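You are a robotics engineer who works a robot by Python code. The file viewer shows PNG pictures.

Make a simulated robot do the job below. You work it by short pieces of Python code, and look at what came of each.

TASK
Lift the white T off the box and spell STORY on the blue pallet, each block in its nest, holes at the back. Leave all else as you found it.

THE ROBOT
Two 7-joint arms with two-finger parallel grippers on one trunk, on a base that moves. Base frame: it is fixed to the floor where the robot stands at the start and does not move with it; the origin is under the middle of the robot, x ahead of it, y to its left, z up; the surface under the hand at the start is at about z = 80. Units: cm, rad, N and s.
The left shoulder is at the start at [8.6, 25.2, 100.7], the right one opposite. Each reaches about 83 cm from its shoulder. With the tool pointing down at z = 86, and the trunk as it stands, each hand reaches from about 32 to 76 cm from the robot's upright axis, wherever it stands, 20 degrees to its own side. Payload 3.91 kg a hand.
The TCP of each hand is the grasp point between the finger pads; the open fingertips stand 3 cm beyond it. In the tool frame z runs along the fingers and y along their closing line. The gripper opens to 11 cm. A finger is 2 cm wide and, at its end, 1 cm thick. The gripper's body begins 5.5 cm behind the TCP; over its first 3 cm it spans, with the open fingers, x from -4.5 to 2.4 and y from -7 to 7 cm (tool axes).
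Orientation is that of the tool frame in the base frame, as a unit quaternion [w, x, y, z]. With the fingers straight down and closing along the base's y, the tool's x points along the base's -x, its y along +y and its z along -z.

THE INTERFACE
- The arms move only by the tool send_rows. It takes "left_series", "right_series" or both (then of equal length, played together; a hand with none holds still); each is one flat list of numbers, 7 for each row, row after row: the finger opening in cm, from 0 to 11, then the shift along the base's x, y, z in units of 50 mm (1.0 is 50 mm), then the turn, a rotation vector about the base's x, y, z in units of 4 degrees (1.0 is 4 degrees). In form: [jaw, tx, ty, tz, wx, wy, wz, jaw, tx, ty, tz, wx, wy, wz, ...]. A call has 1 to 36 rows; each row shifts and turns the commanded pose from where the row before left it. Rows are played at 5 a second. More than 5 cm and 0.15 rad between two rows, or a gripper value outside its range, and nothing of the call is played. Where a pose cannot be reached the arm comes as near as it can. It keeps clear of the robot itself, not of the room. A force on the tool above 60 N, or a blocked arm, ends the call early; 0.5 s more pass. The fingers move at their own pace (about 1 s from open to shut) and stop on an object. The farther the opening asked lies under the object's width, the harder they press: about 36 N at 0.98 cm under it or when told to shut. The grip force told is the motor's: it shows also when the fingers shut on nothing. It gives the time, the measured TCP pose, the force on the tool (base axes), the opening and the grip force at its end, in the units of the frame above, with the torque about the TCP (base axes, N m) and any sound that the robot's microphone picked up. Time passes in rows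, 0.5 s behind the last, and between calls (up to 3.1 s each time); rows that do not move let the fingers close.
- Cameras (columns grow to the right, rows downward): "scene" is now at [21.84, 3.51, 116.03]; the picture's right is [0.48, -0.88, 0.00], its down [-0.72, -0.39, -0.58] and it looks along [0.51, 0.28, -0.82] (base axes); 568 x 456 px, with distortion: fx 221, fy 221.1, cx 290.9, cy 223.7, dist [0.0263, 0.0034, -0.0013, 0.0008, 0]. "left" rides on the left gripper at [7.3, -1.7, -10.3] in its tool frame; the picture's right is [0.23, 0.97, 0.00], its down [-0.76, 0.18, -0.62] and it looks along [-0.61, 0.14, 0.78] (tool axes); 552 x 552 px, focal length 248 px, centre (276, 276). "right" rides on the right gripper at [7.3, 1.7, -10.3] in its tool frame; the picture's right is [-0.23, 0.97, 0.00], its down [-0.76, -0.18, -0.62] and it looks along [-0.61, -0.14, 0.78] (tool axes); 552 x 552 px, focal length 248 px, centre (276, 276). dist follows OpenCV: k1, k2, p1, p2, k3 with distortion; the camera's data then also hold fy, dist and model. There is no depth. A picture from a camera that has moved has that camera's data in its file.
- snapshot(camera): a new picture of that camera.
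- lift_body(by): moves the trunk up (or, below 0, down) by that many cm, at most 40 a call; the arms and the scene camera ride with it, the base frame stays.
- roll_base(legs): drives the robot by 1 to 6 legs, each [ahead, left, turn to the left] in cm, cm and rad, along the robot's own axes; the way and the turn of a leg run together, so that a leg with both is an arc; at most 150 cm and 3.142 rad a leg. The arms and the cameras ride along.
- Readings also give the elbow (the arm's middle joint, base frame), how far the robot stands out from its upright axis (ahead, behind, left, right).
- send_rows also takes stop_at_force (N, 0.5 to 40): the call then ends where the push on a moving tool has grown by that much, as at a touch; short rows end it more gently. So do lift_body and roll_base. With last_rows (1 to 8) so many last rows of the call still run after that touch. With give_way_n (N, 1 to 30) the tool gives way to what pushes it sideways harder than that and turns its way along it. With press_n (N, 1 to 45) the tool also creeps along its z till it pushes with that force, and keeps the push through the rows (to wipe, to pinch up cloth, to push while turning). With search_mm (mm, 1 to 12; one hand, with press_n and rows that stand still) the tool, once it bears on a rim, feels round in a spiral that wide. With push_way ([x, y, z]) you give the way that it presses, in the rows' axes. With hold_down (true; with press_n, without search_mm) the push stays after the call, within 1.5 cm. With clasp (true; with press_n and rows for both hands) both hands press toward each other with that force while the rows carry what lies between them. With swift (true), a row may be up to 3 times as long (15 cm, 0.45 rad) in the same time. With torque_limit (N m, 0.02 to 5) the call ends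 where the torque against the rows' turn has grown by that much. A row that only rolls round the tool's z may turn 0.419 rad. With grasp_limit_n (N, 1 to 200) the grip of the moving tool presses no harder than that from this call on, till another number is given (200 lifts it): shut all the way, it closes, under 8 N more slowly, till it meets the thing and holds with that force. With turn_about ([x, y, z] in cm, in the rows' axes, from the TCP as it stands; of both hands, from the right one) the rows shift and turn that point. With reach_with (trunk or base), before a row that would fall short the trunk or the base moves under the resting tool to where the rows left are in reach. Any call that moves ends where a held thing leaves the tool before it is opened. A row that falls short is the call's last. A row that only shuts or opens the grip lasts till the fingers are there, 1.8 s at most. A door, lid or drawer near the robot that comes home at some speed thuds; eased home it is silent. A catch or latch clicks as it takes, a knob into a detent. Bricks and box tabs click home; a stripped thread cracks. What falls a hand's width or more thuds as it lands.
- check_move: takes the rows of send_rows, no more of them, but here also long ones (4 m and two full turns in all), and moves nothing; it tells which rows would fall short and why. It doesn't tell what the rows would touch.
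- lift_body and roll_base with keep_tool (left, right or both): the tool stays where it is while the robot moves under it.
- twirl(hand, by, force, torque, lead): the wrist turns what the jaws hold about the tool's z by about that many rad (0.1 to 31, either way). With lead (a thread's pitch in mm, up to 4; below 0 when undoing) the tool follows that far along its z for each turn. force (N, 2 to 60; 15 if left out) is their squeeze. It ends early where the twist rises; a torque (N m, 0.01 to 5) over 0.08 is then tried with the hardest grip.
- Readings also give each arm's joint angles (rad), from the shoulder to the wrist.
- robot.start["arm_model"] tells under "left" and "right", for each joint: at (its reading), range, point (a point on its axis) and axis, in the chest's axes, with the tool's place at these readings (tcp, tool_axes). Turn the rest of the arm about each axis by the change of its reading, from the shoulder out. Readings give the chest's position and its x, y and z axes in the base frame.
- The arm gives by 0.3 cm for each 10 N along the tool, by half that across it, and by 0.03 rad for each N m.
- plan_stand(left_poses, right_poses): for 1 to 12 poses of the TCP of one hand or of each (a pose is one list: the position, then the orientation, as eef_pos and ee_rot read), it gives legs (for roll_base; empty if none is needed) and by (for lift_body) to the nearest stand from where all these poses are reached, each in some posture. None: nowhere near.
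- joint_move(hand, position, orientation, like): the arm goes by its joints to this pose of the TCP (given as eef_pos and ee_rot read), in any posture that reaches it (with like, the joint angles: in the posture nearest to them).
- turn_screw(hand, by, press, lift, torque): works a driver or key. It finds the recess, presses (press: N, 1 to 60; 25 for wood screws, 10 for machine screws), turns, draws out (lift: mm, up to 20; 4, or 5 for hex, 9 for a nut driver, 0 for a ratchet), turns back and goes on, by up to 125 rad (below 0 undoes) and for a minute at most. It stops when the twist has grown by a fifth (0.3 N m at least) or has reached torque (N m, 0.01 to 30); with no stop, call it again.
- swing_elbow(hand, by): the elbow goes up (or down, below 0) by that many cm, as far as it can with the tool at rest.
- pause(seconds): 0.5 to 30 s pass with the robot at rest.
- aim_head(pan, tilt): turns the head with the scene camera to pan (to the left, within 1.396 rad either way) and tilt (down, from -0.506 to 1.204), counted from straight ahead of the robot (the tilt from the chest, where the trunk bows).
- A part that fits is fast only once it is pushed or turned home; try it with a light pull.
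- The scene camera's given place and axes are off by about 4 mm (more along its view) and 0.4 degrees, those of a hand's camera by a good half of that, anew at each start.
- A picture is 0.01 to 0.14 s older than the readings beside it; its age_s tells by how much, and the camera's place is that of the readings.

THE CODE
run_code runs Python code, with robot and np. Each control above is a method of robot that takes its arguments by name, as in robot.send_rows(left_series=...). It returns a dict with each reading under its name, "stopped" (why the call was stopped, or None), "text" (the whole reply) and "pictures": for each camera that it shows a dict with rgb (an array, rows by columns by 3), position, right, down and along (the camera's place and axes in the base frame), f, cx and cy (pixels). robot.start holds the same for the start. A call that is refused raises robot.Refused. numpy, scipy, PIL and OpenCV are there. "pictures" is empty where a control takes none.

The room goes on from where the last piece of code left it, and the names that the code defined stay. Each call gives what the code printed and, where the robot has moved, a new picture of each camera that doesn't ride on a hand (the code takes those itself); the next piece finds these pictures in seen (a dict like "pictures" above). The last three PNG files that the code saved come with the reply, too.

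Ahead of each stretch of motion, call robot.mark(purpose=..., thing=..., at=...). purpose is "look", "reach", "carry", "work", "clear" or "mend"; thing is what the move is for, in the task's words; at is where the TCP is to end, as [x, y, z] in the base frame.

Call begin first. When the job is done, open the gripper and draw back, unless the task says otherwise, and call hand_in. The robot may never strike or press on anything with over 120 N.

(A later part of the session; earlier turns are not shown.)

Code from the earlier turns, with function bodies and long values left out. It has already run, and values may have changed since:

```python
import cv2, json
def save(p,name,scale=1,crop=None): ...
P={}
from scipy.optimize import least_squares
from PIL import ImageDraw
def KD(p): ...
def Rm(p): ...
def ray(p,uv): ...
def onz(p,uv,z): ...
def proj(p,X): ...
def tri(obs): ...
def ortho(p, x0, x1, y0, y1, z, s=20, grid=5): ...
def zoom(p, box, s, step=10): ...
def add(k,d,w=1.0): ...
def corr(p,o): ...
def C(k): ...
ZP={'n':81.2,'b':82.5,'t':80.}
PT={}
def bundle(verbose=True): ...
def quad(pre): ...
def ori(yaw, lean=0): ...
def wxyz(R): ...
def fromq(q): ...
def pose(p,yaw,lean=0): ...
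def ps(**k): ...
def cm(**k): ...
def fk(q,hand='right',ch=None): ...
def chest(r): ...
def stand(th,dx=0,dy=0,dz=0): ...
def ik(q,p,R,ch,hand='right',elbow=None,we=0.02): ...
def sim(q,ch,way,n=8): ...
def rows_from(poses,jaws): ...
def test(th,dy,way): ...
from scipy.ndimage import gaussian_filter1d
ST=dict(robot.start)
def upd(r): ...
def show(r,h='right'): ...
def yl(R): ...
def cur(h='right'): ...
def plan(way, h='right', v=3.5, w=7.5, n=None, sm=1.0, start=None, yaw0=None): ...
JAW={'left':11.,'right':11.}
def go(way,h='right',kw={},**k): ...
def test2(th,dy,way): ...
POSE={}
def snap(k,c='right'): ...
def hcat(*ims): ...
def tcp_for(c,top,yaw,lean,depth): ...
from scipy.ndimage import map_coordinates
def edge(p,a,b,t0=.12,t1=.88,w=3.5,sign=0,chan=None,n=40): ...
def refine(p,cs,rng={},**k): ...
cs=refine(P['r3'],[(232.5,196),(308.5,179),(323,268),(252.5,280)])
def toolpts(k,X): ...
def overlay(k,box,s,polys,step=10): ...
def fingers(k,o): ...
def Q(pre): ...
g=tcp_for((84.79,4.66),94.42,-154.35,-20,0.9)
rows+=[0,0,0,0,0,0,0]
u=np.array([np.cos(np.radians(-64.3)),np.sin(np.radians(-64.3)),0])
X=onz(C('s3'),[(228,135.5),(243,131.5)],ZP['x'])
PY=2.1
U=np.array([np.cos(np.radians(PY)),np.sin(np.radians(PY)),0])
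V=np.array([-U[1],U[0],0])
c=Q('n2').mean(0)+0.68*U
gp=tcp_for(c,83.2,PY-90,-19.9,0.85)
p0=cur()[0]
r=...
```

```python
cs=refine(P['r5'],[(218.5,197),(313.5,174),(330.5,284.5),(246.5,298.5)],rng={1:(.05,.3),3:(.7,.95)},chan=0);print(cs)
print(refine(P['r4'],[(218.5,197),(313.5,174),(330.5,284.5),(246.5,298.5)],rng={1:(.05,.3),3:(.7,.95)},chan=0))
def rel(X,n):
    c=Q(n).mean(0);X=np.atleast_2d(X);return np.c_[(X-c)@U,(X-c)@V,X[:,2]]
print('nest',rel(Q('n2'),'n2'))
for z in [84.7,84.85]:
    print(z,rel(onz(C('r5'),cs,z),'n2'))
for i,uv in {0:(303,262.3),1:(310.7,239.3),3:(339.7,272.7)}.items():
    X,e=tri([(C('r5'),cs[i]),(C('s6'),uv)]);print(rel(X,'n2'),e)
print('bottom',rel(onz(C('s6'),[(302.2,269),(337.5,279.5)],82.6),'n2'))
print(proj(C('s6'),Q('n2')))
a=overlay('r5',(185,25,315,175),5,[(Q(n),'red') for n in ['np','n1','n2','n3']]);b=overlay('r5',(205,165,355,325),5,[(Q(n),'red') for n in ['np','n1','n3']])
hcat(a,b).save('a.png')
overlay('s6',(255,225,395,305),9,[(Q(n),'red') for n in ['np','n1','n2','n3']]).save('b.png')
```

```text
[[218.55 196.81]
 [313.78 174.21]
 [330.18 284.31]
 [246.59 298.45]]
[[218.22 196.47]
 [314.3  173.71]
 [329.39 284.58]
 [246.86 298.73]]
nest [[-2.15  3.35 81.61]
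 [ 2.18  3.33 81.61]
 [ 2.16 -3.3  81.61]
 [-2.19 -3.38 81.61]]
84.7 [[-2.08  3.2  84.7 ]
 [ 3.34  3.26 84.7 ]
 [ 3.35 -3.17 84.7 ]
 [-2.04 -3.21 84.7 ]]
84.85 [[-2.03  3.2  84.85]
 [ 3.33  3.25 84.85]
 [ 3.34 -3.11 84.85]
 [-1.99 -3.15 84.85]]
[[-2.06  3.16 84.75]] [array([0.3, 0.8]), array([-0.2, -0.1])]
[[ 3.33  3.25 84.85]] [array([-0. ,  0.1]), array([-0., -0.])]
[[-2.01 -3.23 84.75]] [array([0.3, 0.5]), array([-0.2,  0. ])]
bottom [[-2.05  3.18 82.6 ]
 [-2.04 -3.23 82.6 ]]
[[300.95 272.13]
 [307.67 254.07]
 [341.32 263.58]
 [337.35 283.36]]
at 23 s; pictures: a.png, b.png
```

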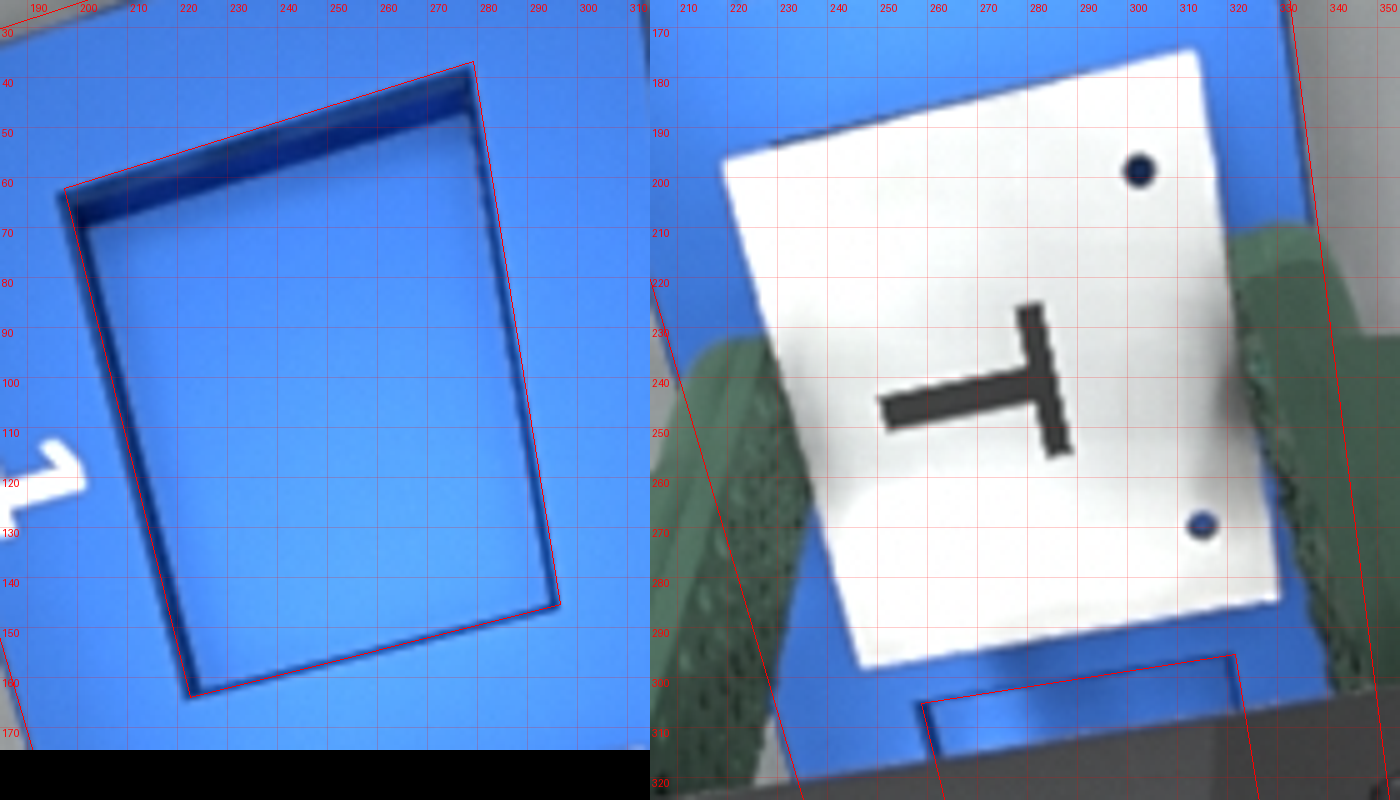

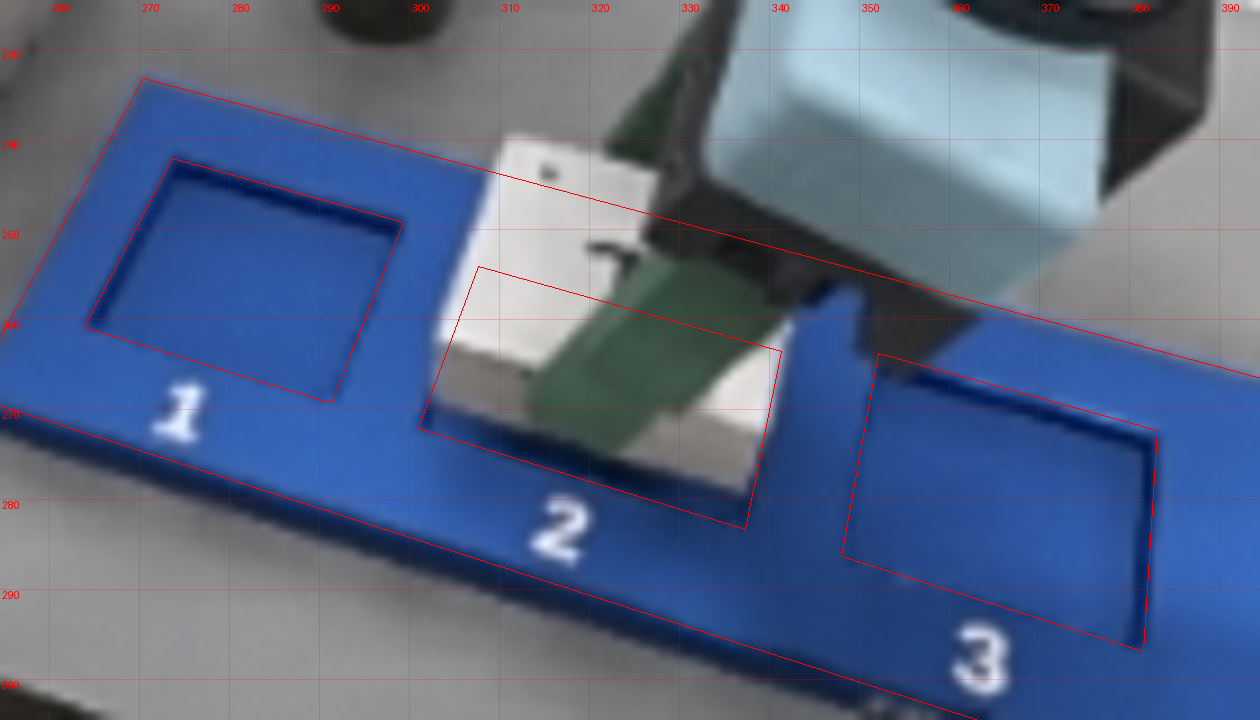

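```python
def lower(dz,dxy=(0,0),dyaw=0,f=6,n=5):
    rows=[]
    fr=np.array([.3,.27,.2,.13,.1]) if n==5 else np.ones(n)/n
    for i in range(n):
        a=[.6,.4][i] if i<2 and n>1 else (1 if n==1 else 0)
        rows+=[0,dxy[0]*a/5,dxy[1]*a/5,-dz*fr[i]/5,0,0,dyaw*a/4]
    r=robot.send_rows(right_series=[float(x) for x in rows],stop_at_force=f);show(r);return r
robot.mark(purpose="carry",thing="white T",at=[44.93,26.7,85.1])
r=lower(1.75,(-0.04,-0.03),-0.45)
snap('r6');snap('s7','scene')
overlay('r6',(140,0,380,330),3,[(Q(n),'red') for n in ['np','n1','n2','n3']],20).save('a.png')
overlay('s7',(255,225,395,305),9,[(Q(n),'red') for n in ['n1','n3']]).save('b.png')
```

```text
stop stopped in row 3 (right hand): the force on the tool changed by as much as was asked; the commanded pose now lies on the row's line, as far along as the tool got t 23.7 pos [44.92, 26.59, 86.12] yl [-88.11 -20.03   0.01] F [-0.8, 0.2, -1.3] M [0.0, 0.03, 0.03] open 5.32 17.2 
 q [2.302, 0.805, -1.592, 2.187, -1.58, 1.241, 0.318] elbow [52.47, -9.92, 103.64] chest [5.73, 17.6, 101.71]
at 24 s; pictures: scene, a.png, b.png
```

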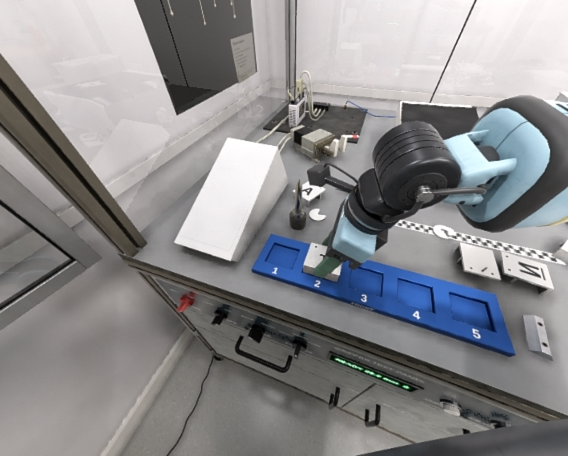

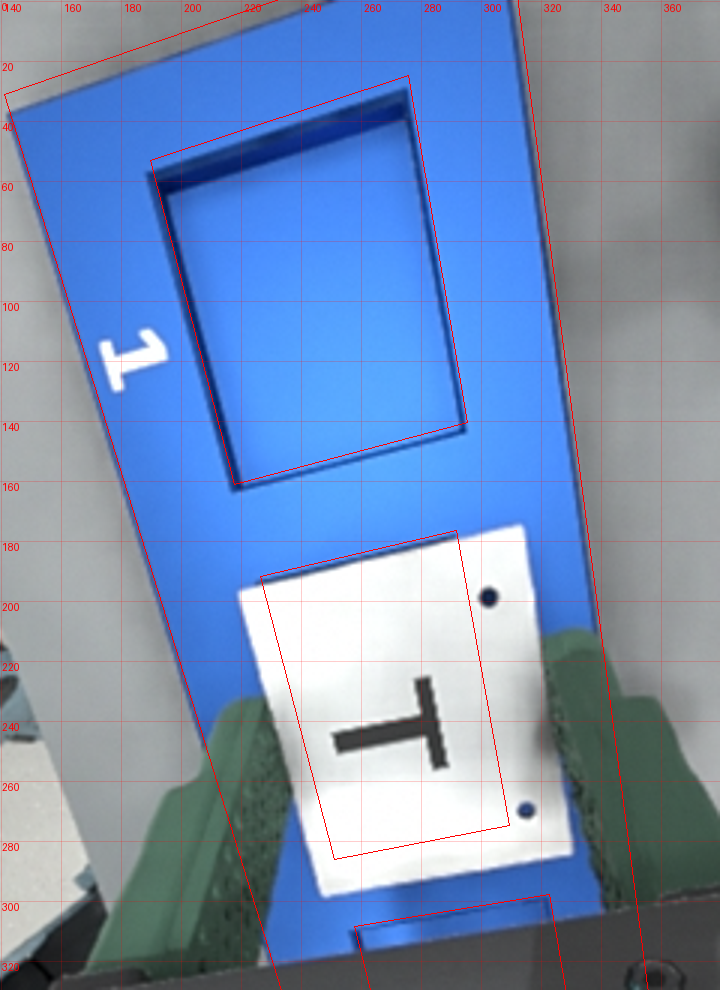

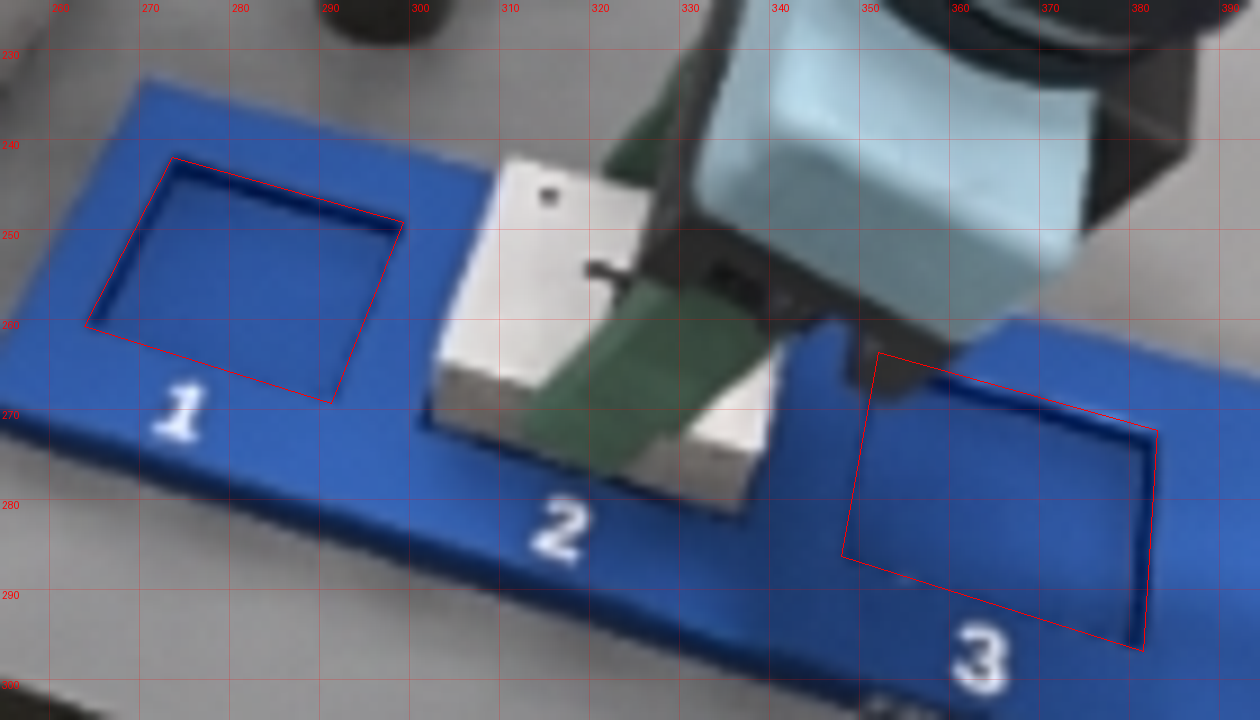

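```python
hcat(zoom(P['r6'],(180,20,305,175),6),zoom(P['r6'],(210,165,345,325),6)).save('a.png')
hcat(zoom(P['r6'],(183,50,213,80),16,5),zoom(P['r6'],(255,22,285,52),16,5),zoom(P['r6'],(205,140,235,170),16,5)).save('b.png')
hcat(zoom(P['r6'],(272,122,302,152),16,5),zoom(P['r6'],(250,297,280,327),16,5),zoom(P['r6'],(300,290,330,320),16,5)).save('c.png')
```

```text
at 24 s; pictures: a.png, b.png, c.png
```

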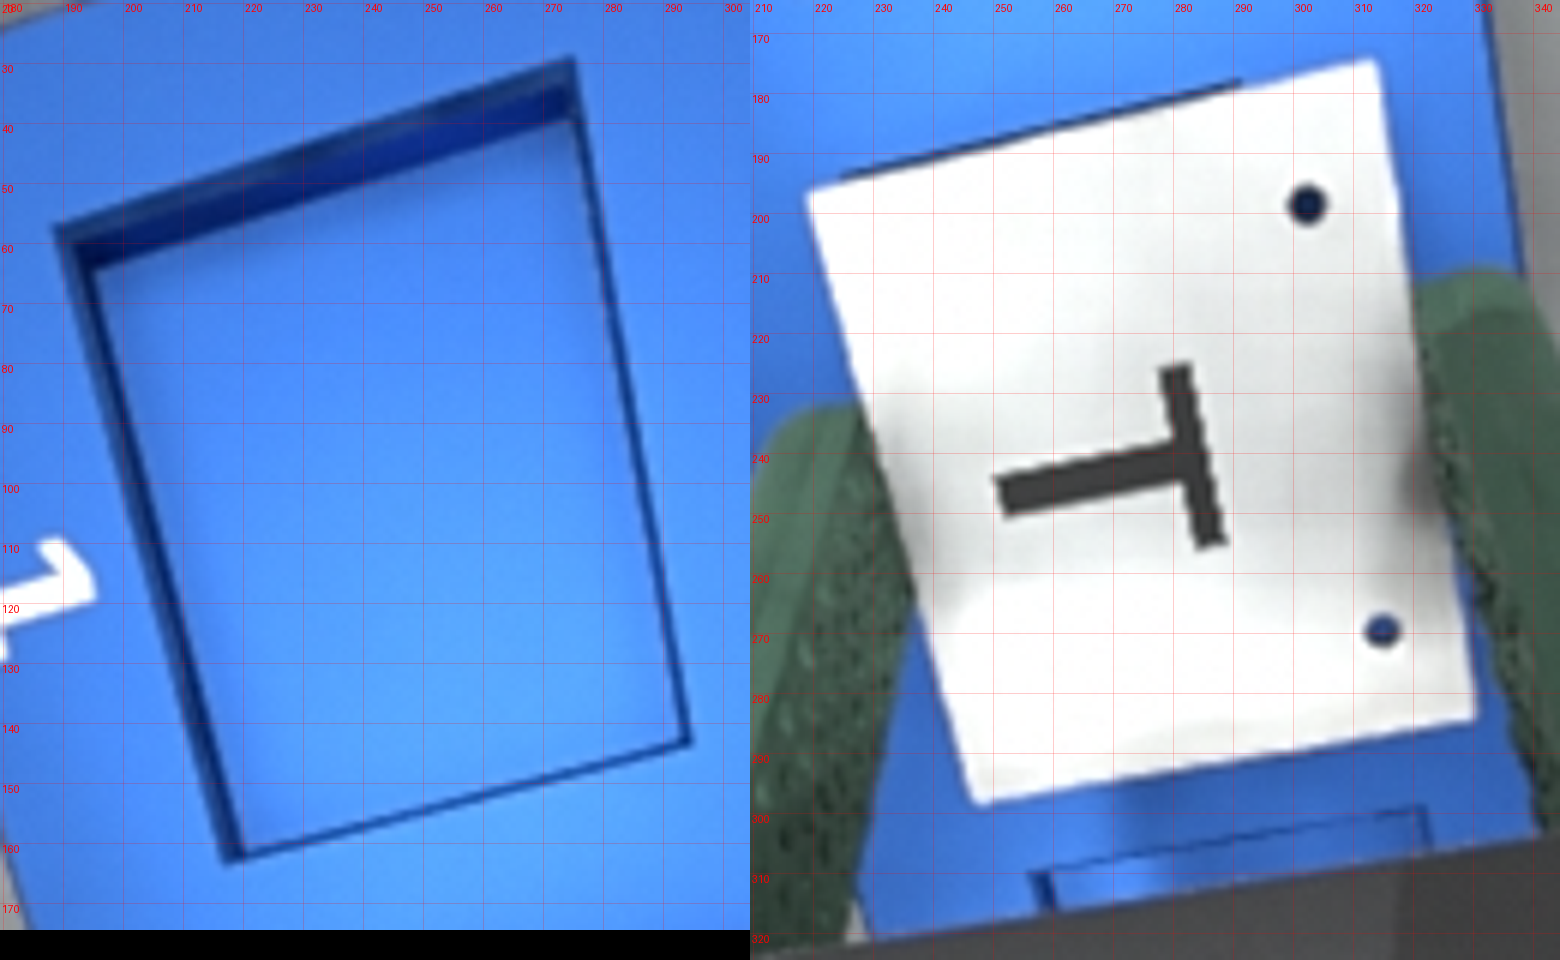

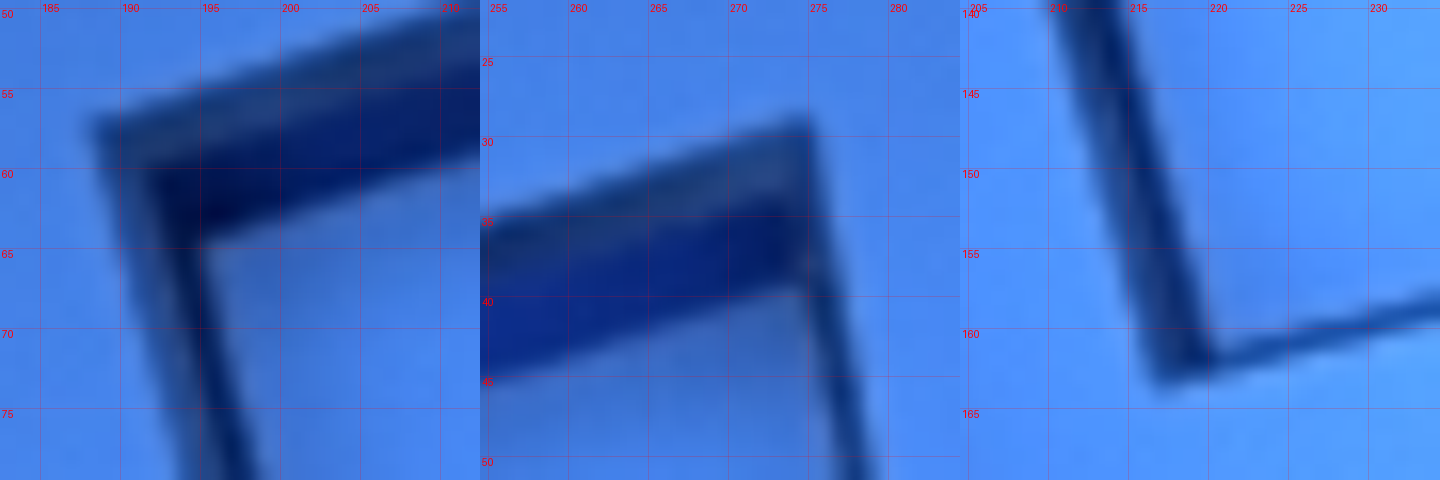

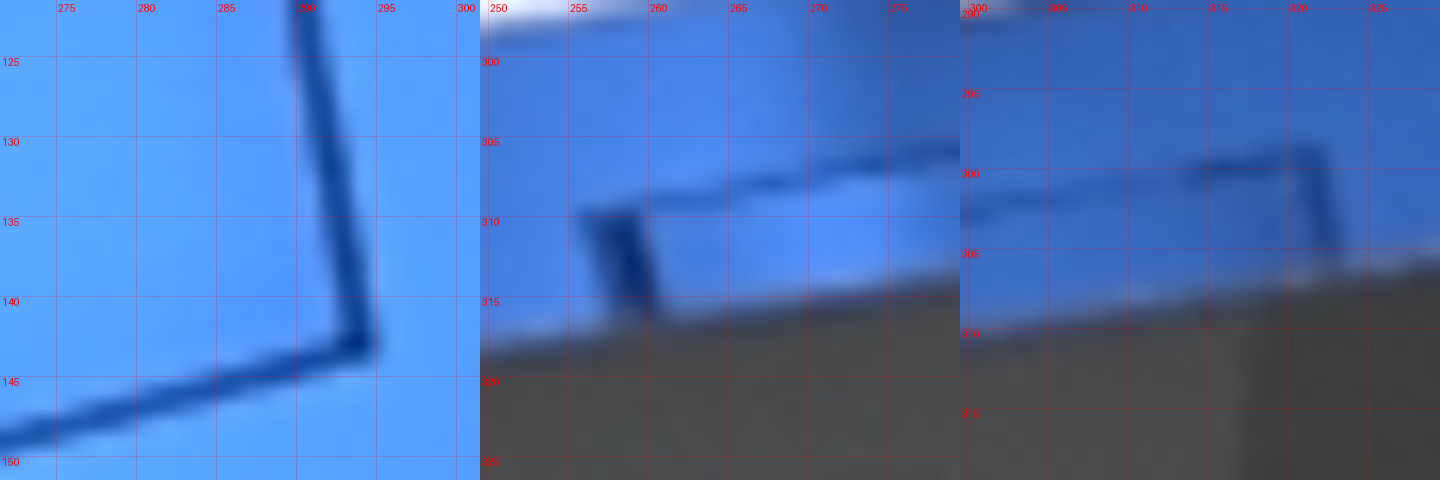

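```python
PC=np.array([44.78,19.44,81.6])
def ideal(name):
    i=int(name[1]);W,L=(6.70,4.36) if i==2 else (5.60,4.98)
    u=-2.49+(L if name[2]=='B' else 0);v=(3-i)*8.0+(W/2 if name[3]=='L' else -W/2)
    return PC+u*U+v*V
def QI(n): return np.array([ideal(n+s) for s in ['FL','BL','BR','FR']])
def rel(X,n):
    c=QI(n).mean(0);X=np.atleast_2d(X);return np.c_[(X-c)@U,(X-c)@V,X[:,2]]
def pnp(k,d,sp=.15,sr=.003):
    X=np.array([ideal(n) for n in d]);uv=np.array(list(d.values()),float);p=C(k)
    f=lambda o: np.r_[((proj(corr(p,o),X)-uv)/.4).ravel(),o[:3]/sp,o[3:]/sr]
    s=least_squares(f,np.zeros(6));print('pnp',s.x[:3],np.degrees(s.x[3:]),'res',np.round(s.fun[:-6]*.4,1))
    return corr(p,s.x)
c6=pnp('r6',dict(n1FL=(187.8,56.8),n1BL=(275.3,28.3),n1FR=(216.5,164),n1BR=(295,143.8),n3FL=(255.7,309.5),n3BL=(322.2,298.5),n2FL=(224.3,193.3),n2BL=(291.5,177.5)))
cs=refine(P['r6'],cs,rng={1:(.05,.3),3:(.7,.95)},chan=0);print(cs)
for z in [83.9,84.05,84.2]: print(rel(onz(c6,cs,z),'n2'))
print('cam',rel(c6['position'],'n2'))
for z in [81.1,81,80.9]: print(z,rel(onz(c6,[(195,64.7),(274.3,39.3),(220.3,161.7)],z),'n1'))
```

```text
pnp [-0.   -0.11 -0.03] [-0.11 -0.04 -0.04] res [ 0.3 -0.3 -0.5 -0.1  0.4 -0.6 -0.2 -0.3  0.5  0.1 -0.4  0.3  0.7  0.4
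 -0.8  0.7]
[[218.5  196.72]
 [313.77 174.11]
 [330.2  284.41]
 [247.05 298.48]]
[[-1.97  3.18 83.9 ]
 [ 3.45  3.19 83.9 ]
 [ 3.4  -3.25 83.9 ]
 [-1.95 -3.23 83.9 ]]
[[-1.92  3.18 84.05]
 [ 3.44  3.18 84.05]
 [ 3.38 -3.19 84.05]
 [-1.91 -3.17 84.05]]
[[-1.88  3.17 84.2 ]
 [ 3.43  3.18 84.2 ]
 [ 3.37 -3.12 84.2 ]
 [-1.86 -3.11 84.2 ]]
cam [[ 2.38  2.69 98.33]]
81.1 [[-2.36  2.58 81.1 ]
 [ 2.37  2.58 81.1 ]
 [-2.38 -2.68 81.1 ]]
81 [[-2.38  2.62 81.  ]
 [ 2.37  2.62 81.  ]
 [-2.4  -2.66 81.  ]]
80.9 [[-2.41  2.67 80.9 ]
 [ 2.37  2.67 80.9 ]
 [-2.43 -2.65 80.9 ]]
at 24 s; pictures: none, as the robot has not moved
```

```python
robot.mark(purpose="carry",thing="white T",at=[44.83,26.6,85.15])
rows=[0,-.1/5,0,-.15/5,0,0,0]+[0,0,0,-.3/5,0,0,0]*2+[0,0,0,-.2/5,0,0,0]+[0,0,0,-.12/5,0,0,0]
r=robot.send_rows(right_series=rows,stop_at_force=10);show(r)
snap('r7');snap('s8','scene')
overlay('r7',(140,0,380,330),3,[(QI(n),'red') for n in ['n1','n2','n3']],20).save('a.png')
overlay('s8',(255,225,395,305),9,[(QI(n),'red') for n in ['n1','n3']]).save('b.png')
```

```text
stop stopped in row 5 (right hand): the force on the tool changed by as much as was asked; the commanded pose now lies on the row's line, as far along as the tool got t 25.5 pos [44.78, 26.57, 85.34] yl [-87.99 -20.2    0.19] F [0.3, 0.6, 0.3] M [0.05, 0.04, 0.0] open 5.32 17.0 
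 q [2.286, 0.806, -1.597, 2.194, -1.599, 1.234, 0.323] elbow [52.21, -9.72, 103.11] chest [5.73, 17.6, 101.71]
at 26 s; pictures: scene, a.png, b.png
```

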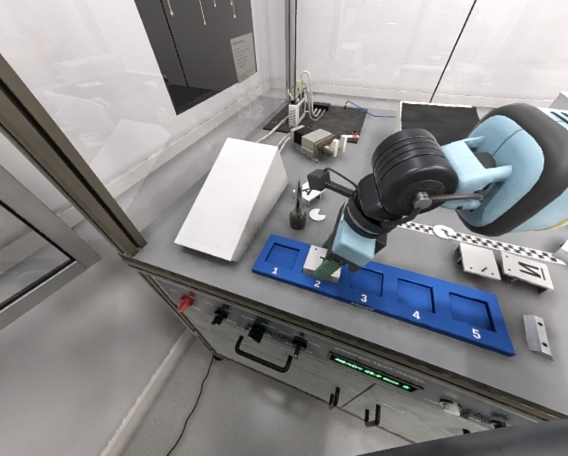

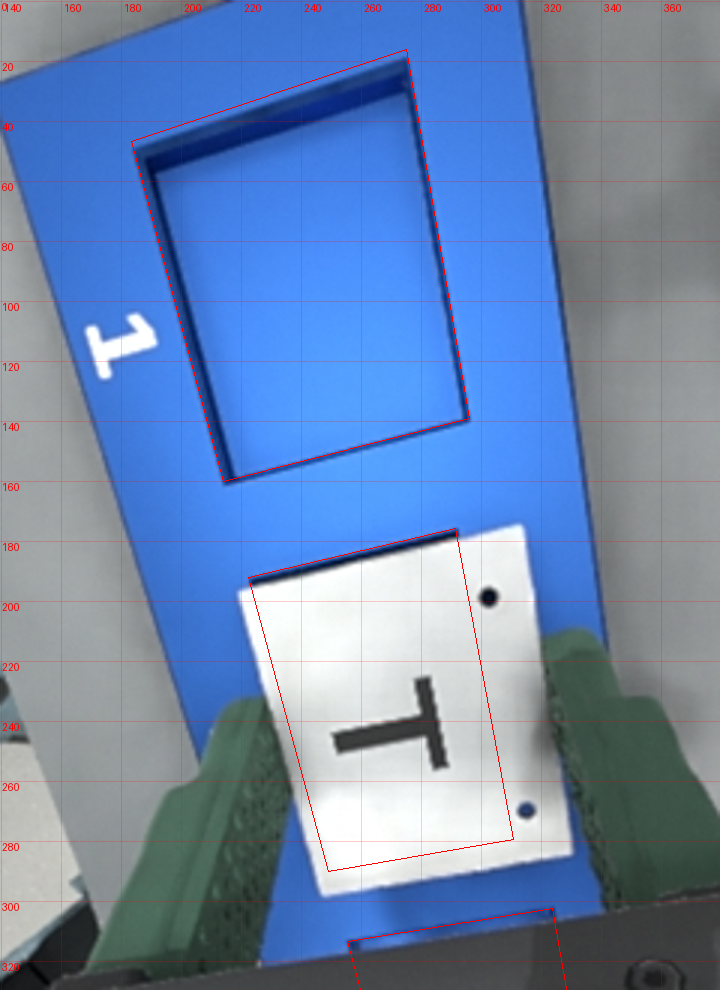

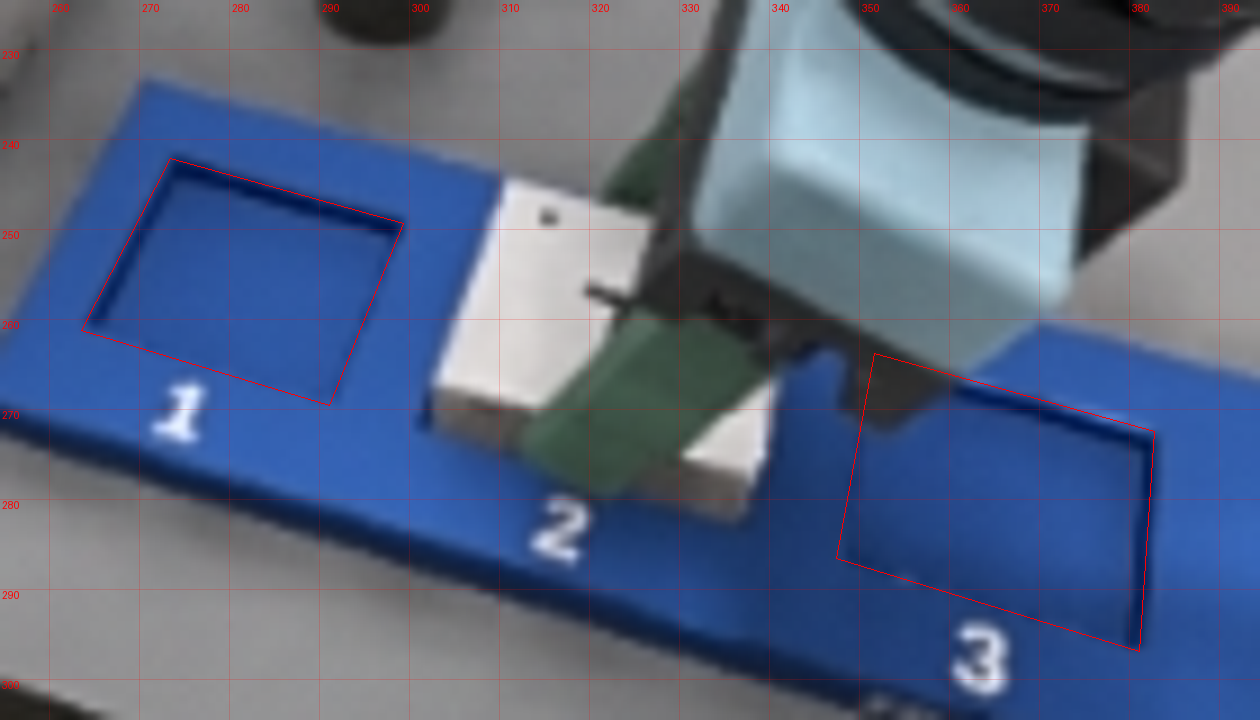

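```python
def simrows(Y,q=None,verbose=True):
    q=np.array(ST['right_joint angles']) if q is None else np.array(q);ch=chest(ST);els=[];worst=0
    for y in Y[1:]:
        q,e,el=ik(q,y[:3],ori(y[3],y[4]),ch);els.append(el);worst=max(worst,e)
    els=np.array(els)
    dp=np.hypot(np.maximum(0,np.maximum(37.5-els[:,0],els[:,0]-42)),els[:,1]+39).min()
    if verbose: print('err %.2f'%worst,'q',q,'elbow',els[-1],'post dist %.1f'%dp)
    return q
def seg(a,b): return plan([(b[0],b[1],b[2],7)],start=(np.array(a[0],float),ori(a[1],a[2])),yaw0=a[1])[1]
q=simrows(seg(((61.94,-5.78,103.05),-76,-10),((84.06,4.32,100.06),-154,-20)),[2.642,1.354,-1.459,1.632,-1.264,2.0,-0.895])
print('true [2.494, 0.81, -1.559, 0.805, -1.602, 1.536, 0.065] [51.21, -10.67, 108.27]')
q=simrows(seg(((84.14,4.3,96.42),-154.5,-20),((44.97,26.73,86.81),-87.4,-20)),[2.431,0.853,-1.56,0.887,-1.607,1.48,0.11])
print('true [2.32, 0.803, -1.585, 2.182, -1.553, 1.25, 0.304] [52.34, -9.75, 103.82]')
W=dict(n2=((44.8,26.6,88),-88,-20),R=((65.2,-16.5,84.5),-33,0),n4=((45.2,11.4,85),2,0),Y=((81.8,-10,84.5),-40,0),n5=((45.5,3.5,85),2,0),O=((69.1,16.4,84.5),-40,0),n3=((45,19.4,85),-178,0),S=((65.8,-28.8,84.5),-78,0),n1=((44,35.5,85),-178,0))
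for order in [['n2','R','n4','Y','n5','O','n3','S','n1'],['n2','O','n3','S','n1','R','n4','Y','n5']]:
    q=None
    for a,b in zip(order[:-1],order[1:]):
        print(b,end=' ');q=simrows(seg(W[a],W[b]),q)
    print()
```

```text
err 0.00 q [ 2.51  0.81 -1.59  0.81 -1.58  1.53  0.07] elbow [ 51.4  -10.57 108.47] post dist 12.8
true [2.494, 0.81, -1.559, 0.805, -1.602, 1.536, 0.065] [51.21, -10.67, 108.27]
err 0.00 q [ 2.29  0.8  -1.55  2.18 -1.56  1.27  0.3 ] elbow [ 52.43  -9.77 103.21] post dist 22.1
true [2.32, 0.803, -1.585, 2.182, -1.553, 1.25, 0.304] [52.34, -9.75, 103.82]
R err 0.00 q [ 2.29  1.6  -1.59  1.67 -1.56  1.66 -1.97] elbow [ 38.22 -31.25 100.72] post dist 7.8
n4 err 0.00 q [ 2.3   1.1  -1.57  2.37 -1.46  1.61 -1.38] elbow [ 49.12 -19.2  102.58] post dist 7.6
Y err 0.00 q [ 2.26  0.95 -1.61  0.66 -1.56  1.62 -2.2 ] elbow [ 51.27 -14.35 102.04] post dist 14.9
n5 err 0.00 q [ 2.32  1.4  -1.57  2.47 -1.45  1.64 -1.58] elbow [ 43.18 -27.2  101.65] post dist 10.9
O err 0.00 q [ 2.27  0.8  -1.61  1.38 -1.52  1.6  -1.34] elbow [ 52.51  -9.62 102.43] post dist 12.3
n3 err 0.00 q [ 2.35  0.83 -1.64  2.21 -1.45  1.55  1.87] elbow [ 52.14 -10.63 104.31] post dist 28.2
S err 0.00 q [ 2.35  1.7  -1.62  1.41 -1.61  1.68 -1.55] elbow [ 35.38 -32.94 100.2 ] post dist 6.4
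n1 err 0.00 q [ 2.33  0.34 -1.64  1.74 -1.44  1.53  1.88] elbow [ 51.62   5.6  104.84] post dist 6.4

O err 0.00 q [ 2.29  0.8  -1.64  1.38 -1.5   1.58 -1.34] elbow [ 52.48  -9.62 102.89] post dist 29.0
n3 err 0.00 q [ 2.39  0.82 -1.68  2.21 -1.44  1.52  1.86] elbow [ 52.03 -10.64 105.15] post dist 28.2
S err 0.00 q [ 2.41  1.7  -1.66  1.41 -1.62  1.69 -1.55] elbow [ 35.4  -32.92 100.  ] post dist 6.4
n1 err 0.00 q [ 2.36  0.33 -1.67  1.74 -1.42  1.5   1.88] elbow [ 51.49   5.6  105.7 ] post dist 6.4
R err 0.00 q [ 2.37  1.6  -1.66  1.67 -1.57  1.66 -1.97] elbow [ 38.23 -31.24 100.66] post dist 7.8
n4 err 0.00 q [ 2.37  1.1  -1.64  2.37 -1.45  1.58 -1.39] elbow [ 49.02 -19.24 103.5 ] post dist 7.6
Y err 0.00 q [ 2.29  0.94 -1.68  0.66 -1.51  1.6  -2.21] elbow [ 51.26 -14.34 102.43] post dist 14.9
n5 err 0.00 q [ 2.39  1.4  -1.64  2.47 -1.45  1.62 -1.59] elbow [ 43.14 -27.22 102.01] post dist 10.9
at 26 s; pictures: none, as the robot has not moved
```

```python
print('box right edge',onz(C('r3'),[(335,303),(362,203),(421,2)],92.3))
print(onz(C('r1'),[(446,160),(550,158)],92.3))
quad('bY');quad('bR');quad('bO');quad('bS')
cY=Q('bY').mean(0);R=ori(-40.3)
print(cY+R.apply([(2.4,7,-7.4),(-4.5,7,-7.4),(7.3,1.7,-12.2)]))
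overlay('r2',(0,0,552,400),2,[(Q(n),'red') for n in ['bY','bR','n5']],0).save('a.png')
overlay('r3',(380,215,552,365),6,[(Q(n),'red') for n in ['bY']],10).save('b.png')
save(P['r7'],'c.png',2)
```

```text
box right edge [[79.72 -1.5  92.3 ]
 [88.17 -0.82 92.3 ]
 [99.8  -0.16 92.3 ]]
[[74.92 -1.47 92.3 ]
 [82.82 -1.13 92.3 ]]
bY c [ 82.2  -10.45  82.57] len 6.38 wid 5.29 yaw -40.4 / -40.1
bR c [ 65.74 -16.96  82.57] len 6.48 wid 5.34 yaw -32.8 / -32.7
bO c [68.53 16.75 82.57] len 6.45 wid 5.41 yaw 140.8 / 138.7
bS c [ 65.57 -28.21  82.57] len 6.52 wid 5.27 yaw 101.9 / 101.7
[[84.9  -3.56 89.97]
 [90.16 -8.03 89.97]
 [77.73 -4.44 94.77]]
at 26 s; pictures: a.png, b.png, c.png
```

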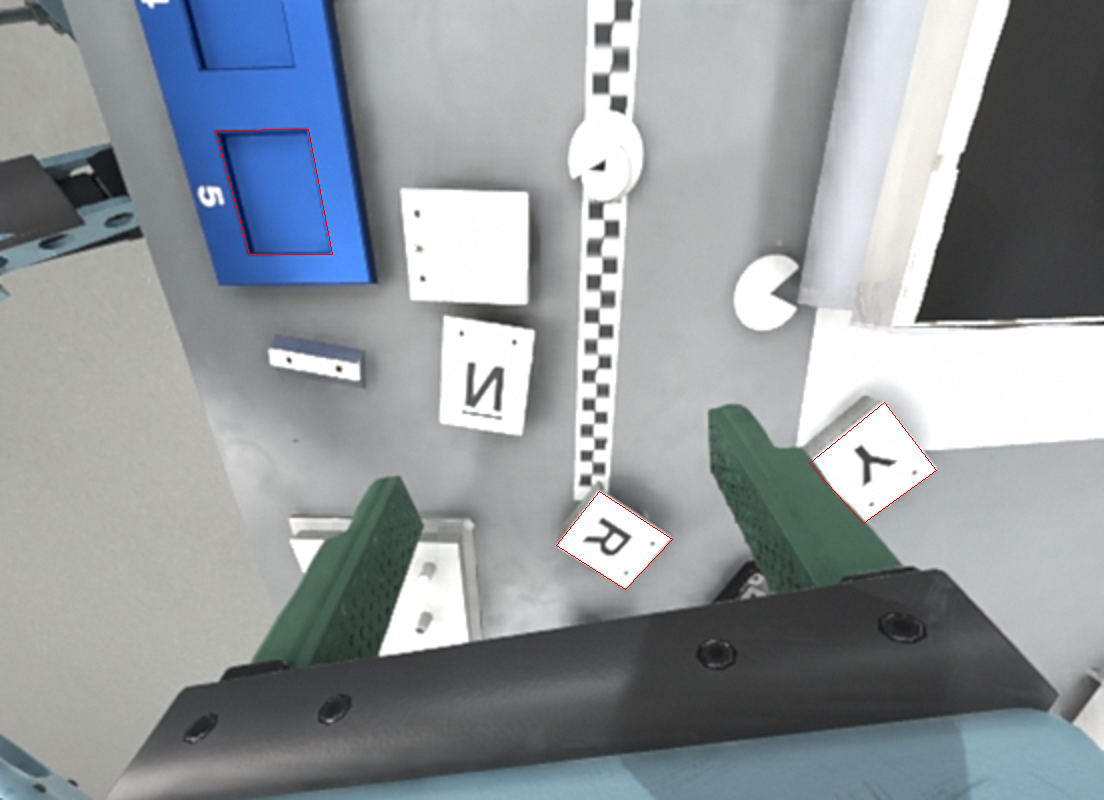

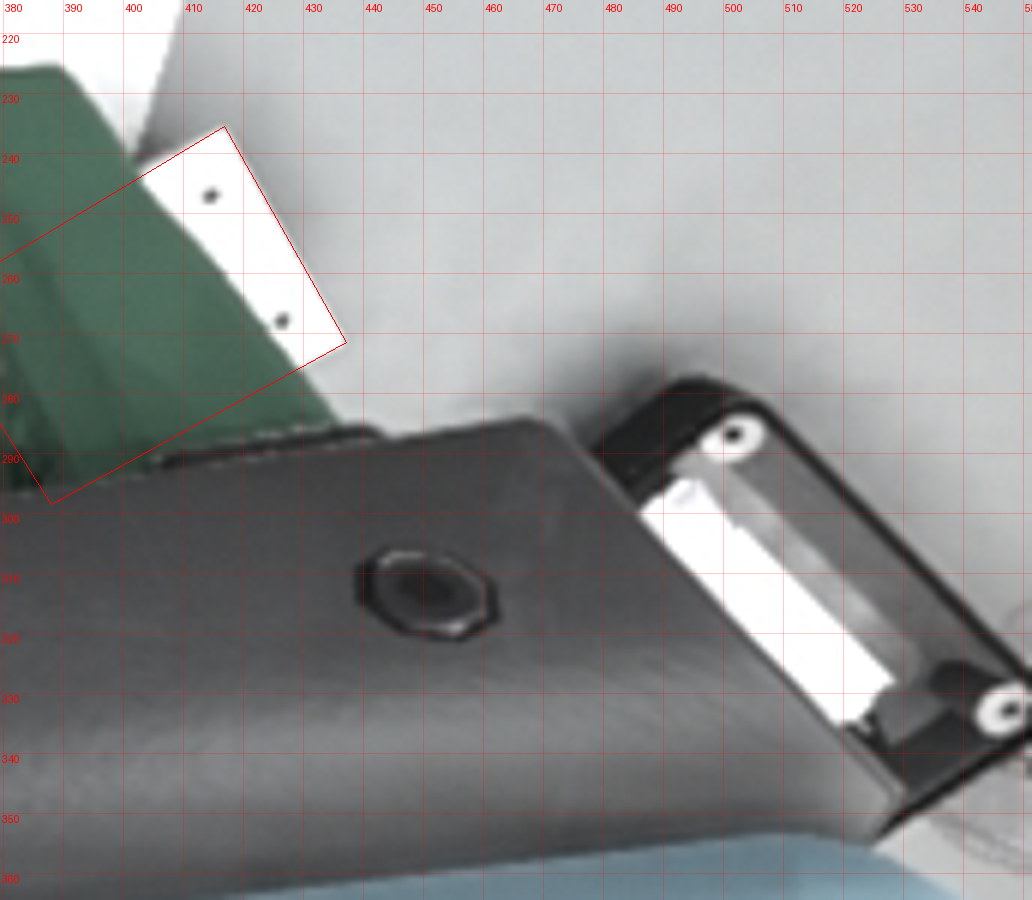

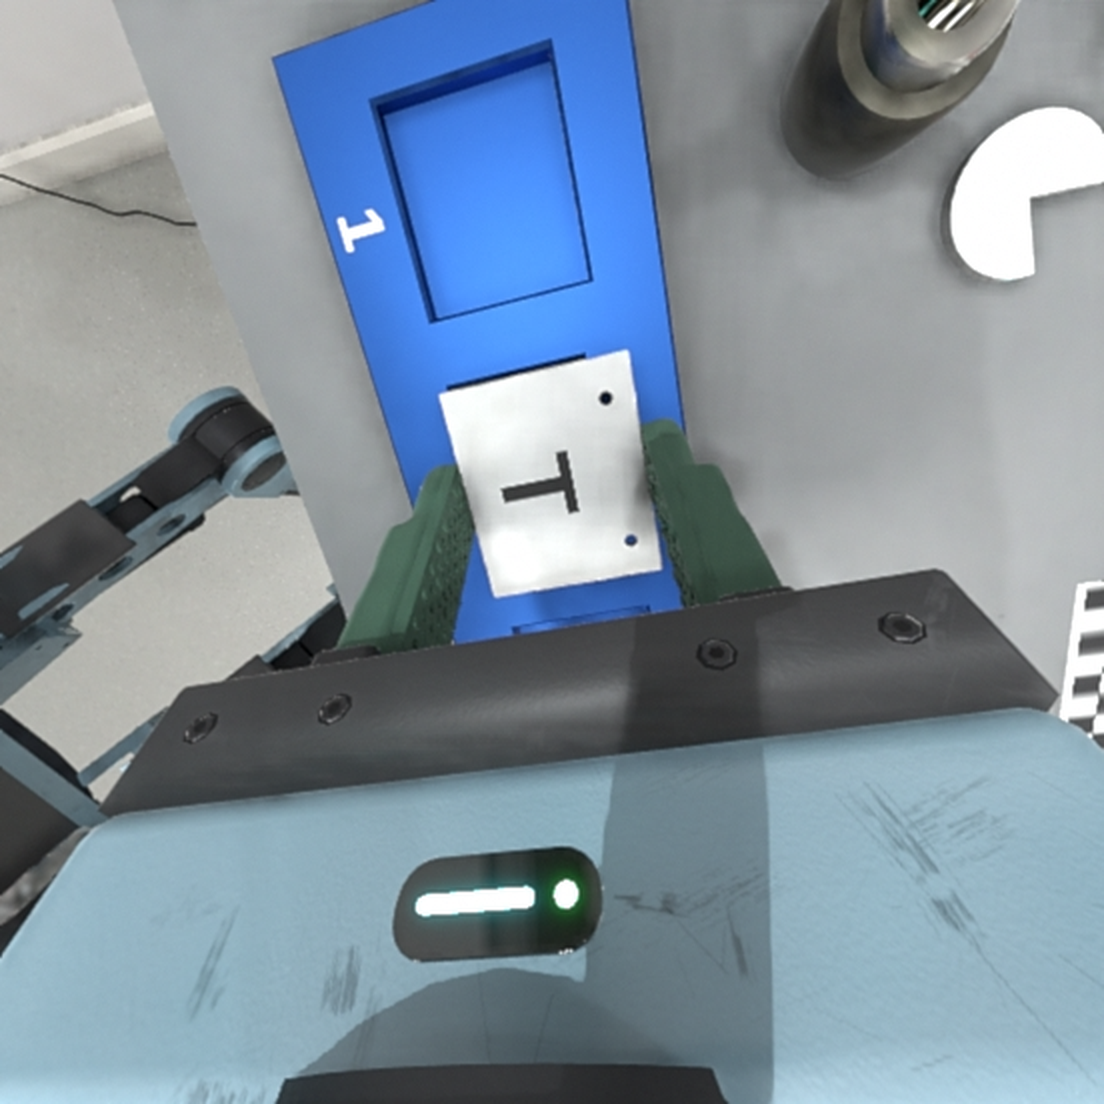

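```python
def uv_(yaw): return np.array([np.cos(np.radians(yaw)),np.sin(np.radians(yaw)),0])
gY=cY-0.45*uv_(-40.3);gY[2]=84.42
p0=cur()[0]
robot.mark(purpose="clear",thing="white T",at=(p0+[0,0,3.5]).tolist())
r=robot.send_rows(right_series=[7.0,0,0,0,0,0,0]);JAW['right']=7.0;show(r)
snap('r8')
p0=cur()[0]
robot.mark(purpose="reach",thing="block Y",at=gY.tolist())
r=go([(p0+[0,-.3,3.5],-88,-20,7.0,2.0),((66,-7.5,90),-52,-5,7.3),(gY+[-.3,0,4],-40.3,0,7.3),(gY,-40.3,0,7.3,1.6)])
snap('r9');snap('s9','scene')
overlay('r9',(150,130,420,340),4,[(Q(n),'red') for n in ['bY']],20).save('a.png')
overlay('s9',(255,225,395,305),9,[(QI(n),'red') for n in ['n1','n3']]).save('b.png')
```

```text
stop None t 26.1 pos [44.78, 26.57, 85.33] yl [-88.01 -20.12   0.11] F [-0.3, 0.1, -1.3] M [-0.01, -0.01, 0.01] open 7.0 0.1 
 q [2.286, 0.806, -1.597, 2.194, -1.6, 1.234, 0.323] elbow [52.21, -9.72, 103.11] chest [5.74, 17.6, 101.71]
stop None t 31.0 pos [81.77, -10.1, 84.28] yl [-40.5    0.36   0.01] F [-0.1, -0.9, 0.6] M [-0.01, 0.02, 0.01] open 7.34 0.0 
 q [2.22, 0.944, -1.527, 0.658, -1.618, 1.627, -2.197] elbow [51.21, -14.42, 101.73] chest [5.74, 17.63, 102.17]
at 31 s; pictures: scene, a.png, b.png
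```

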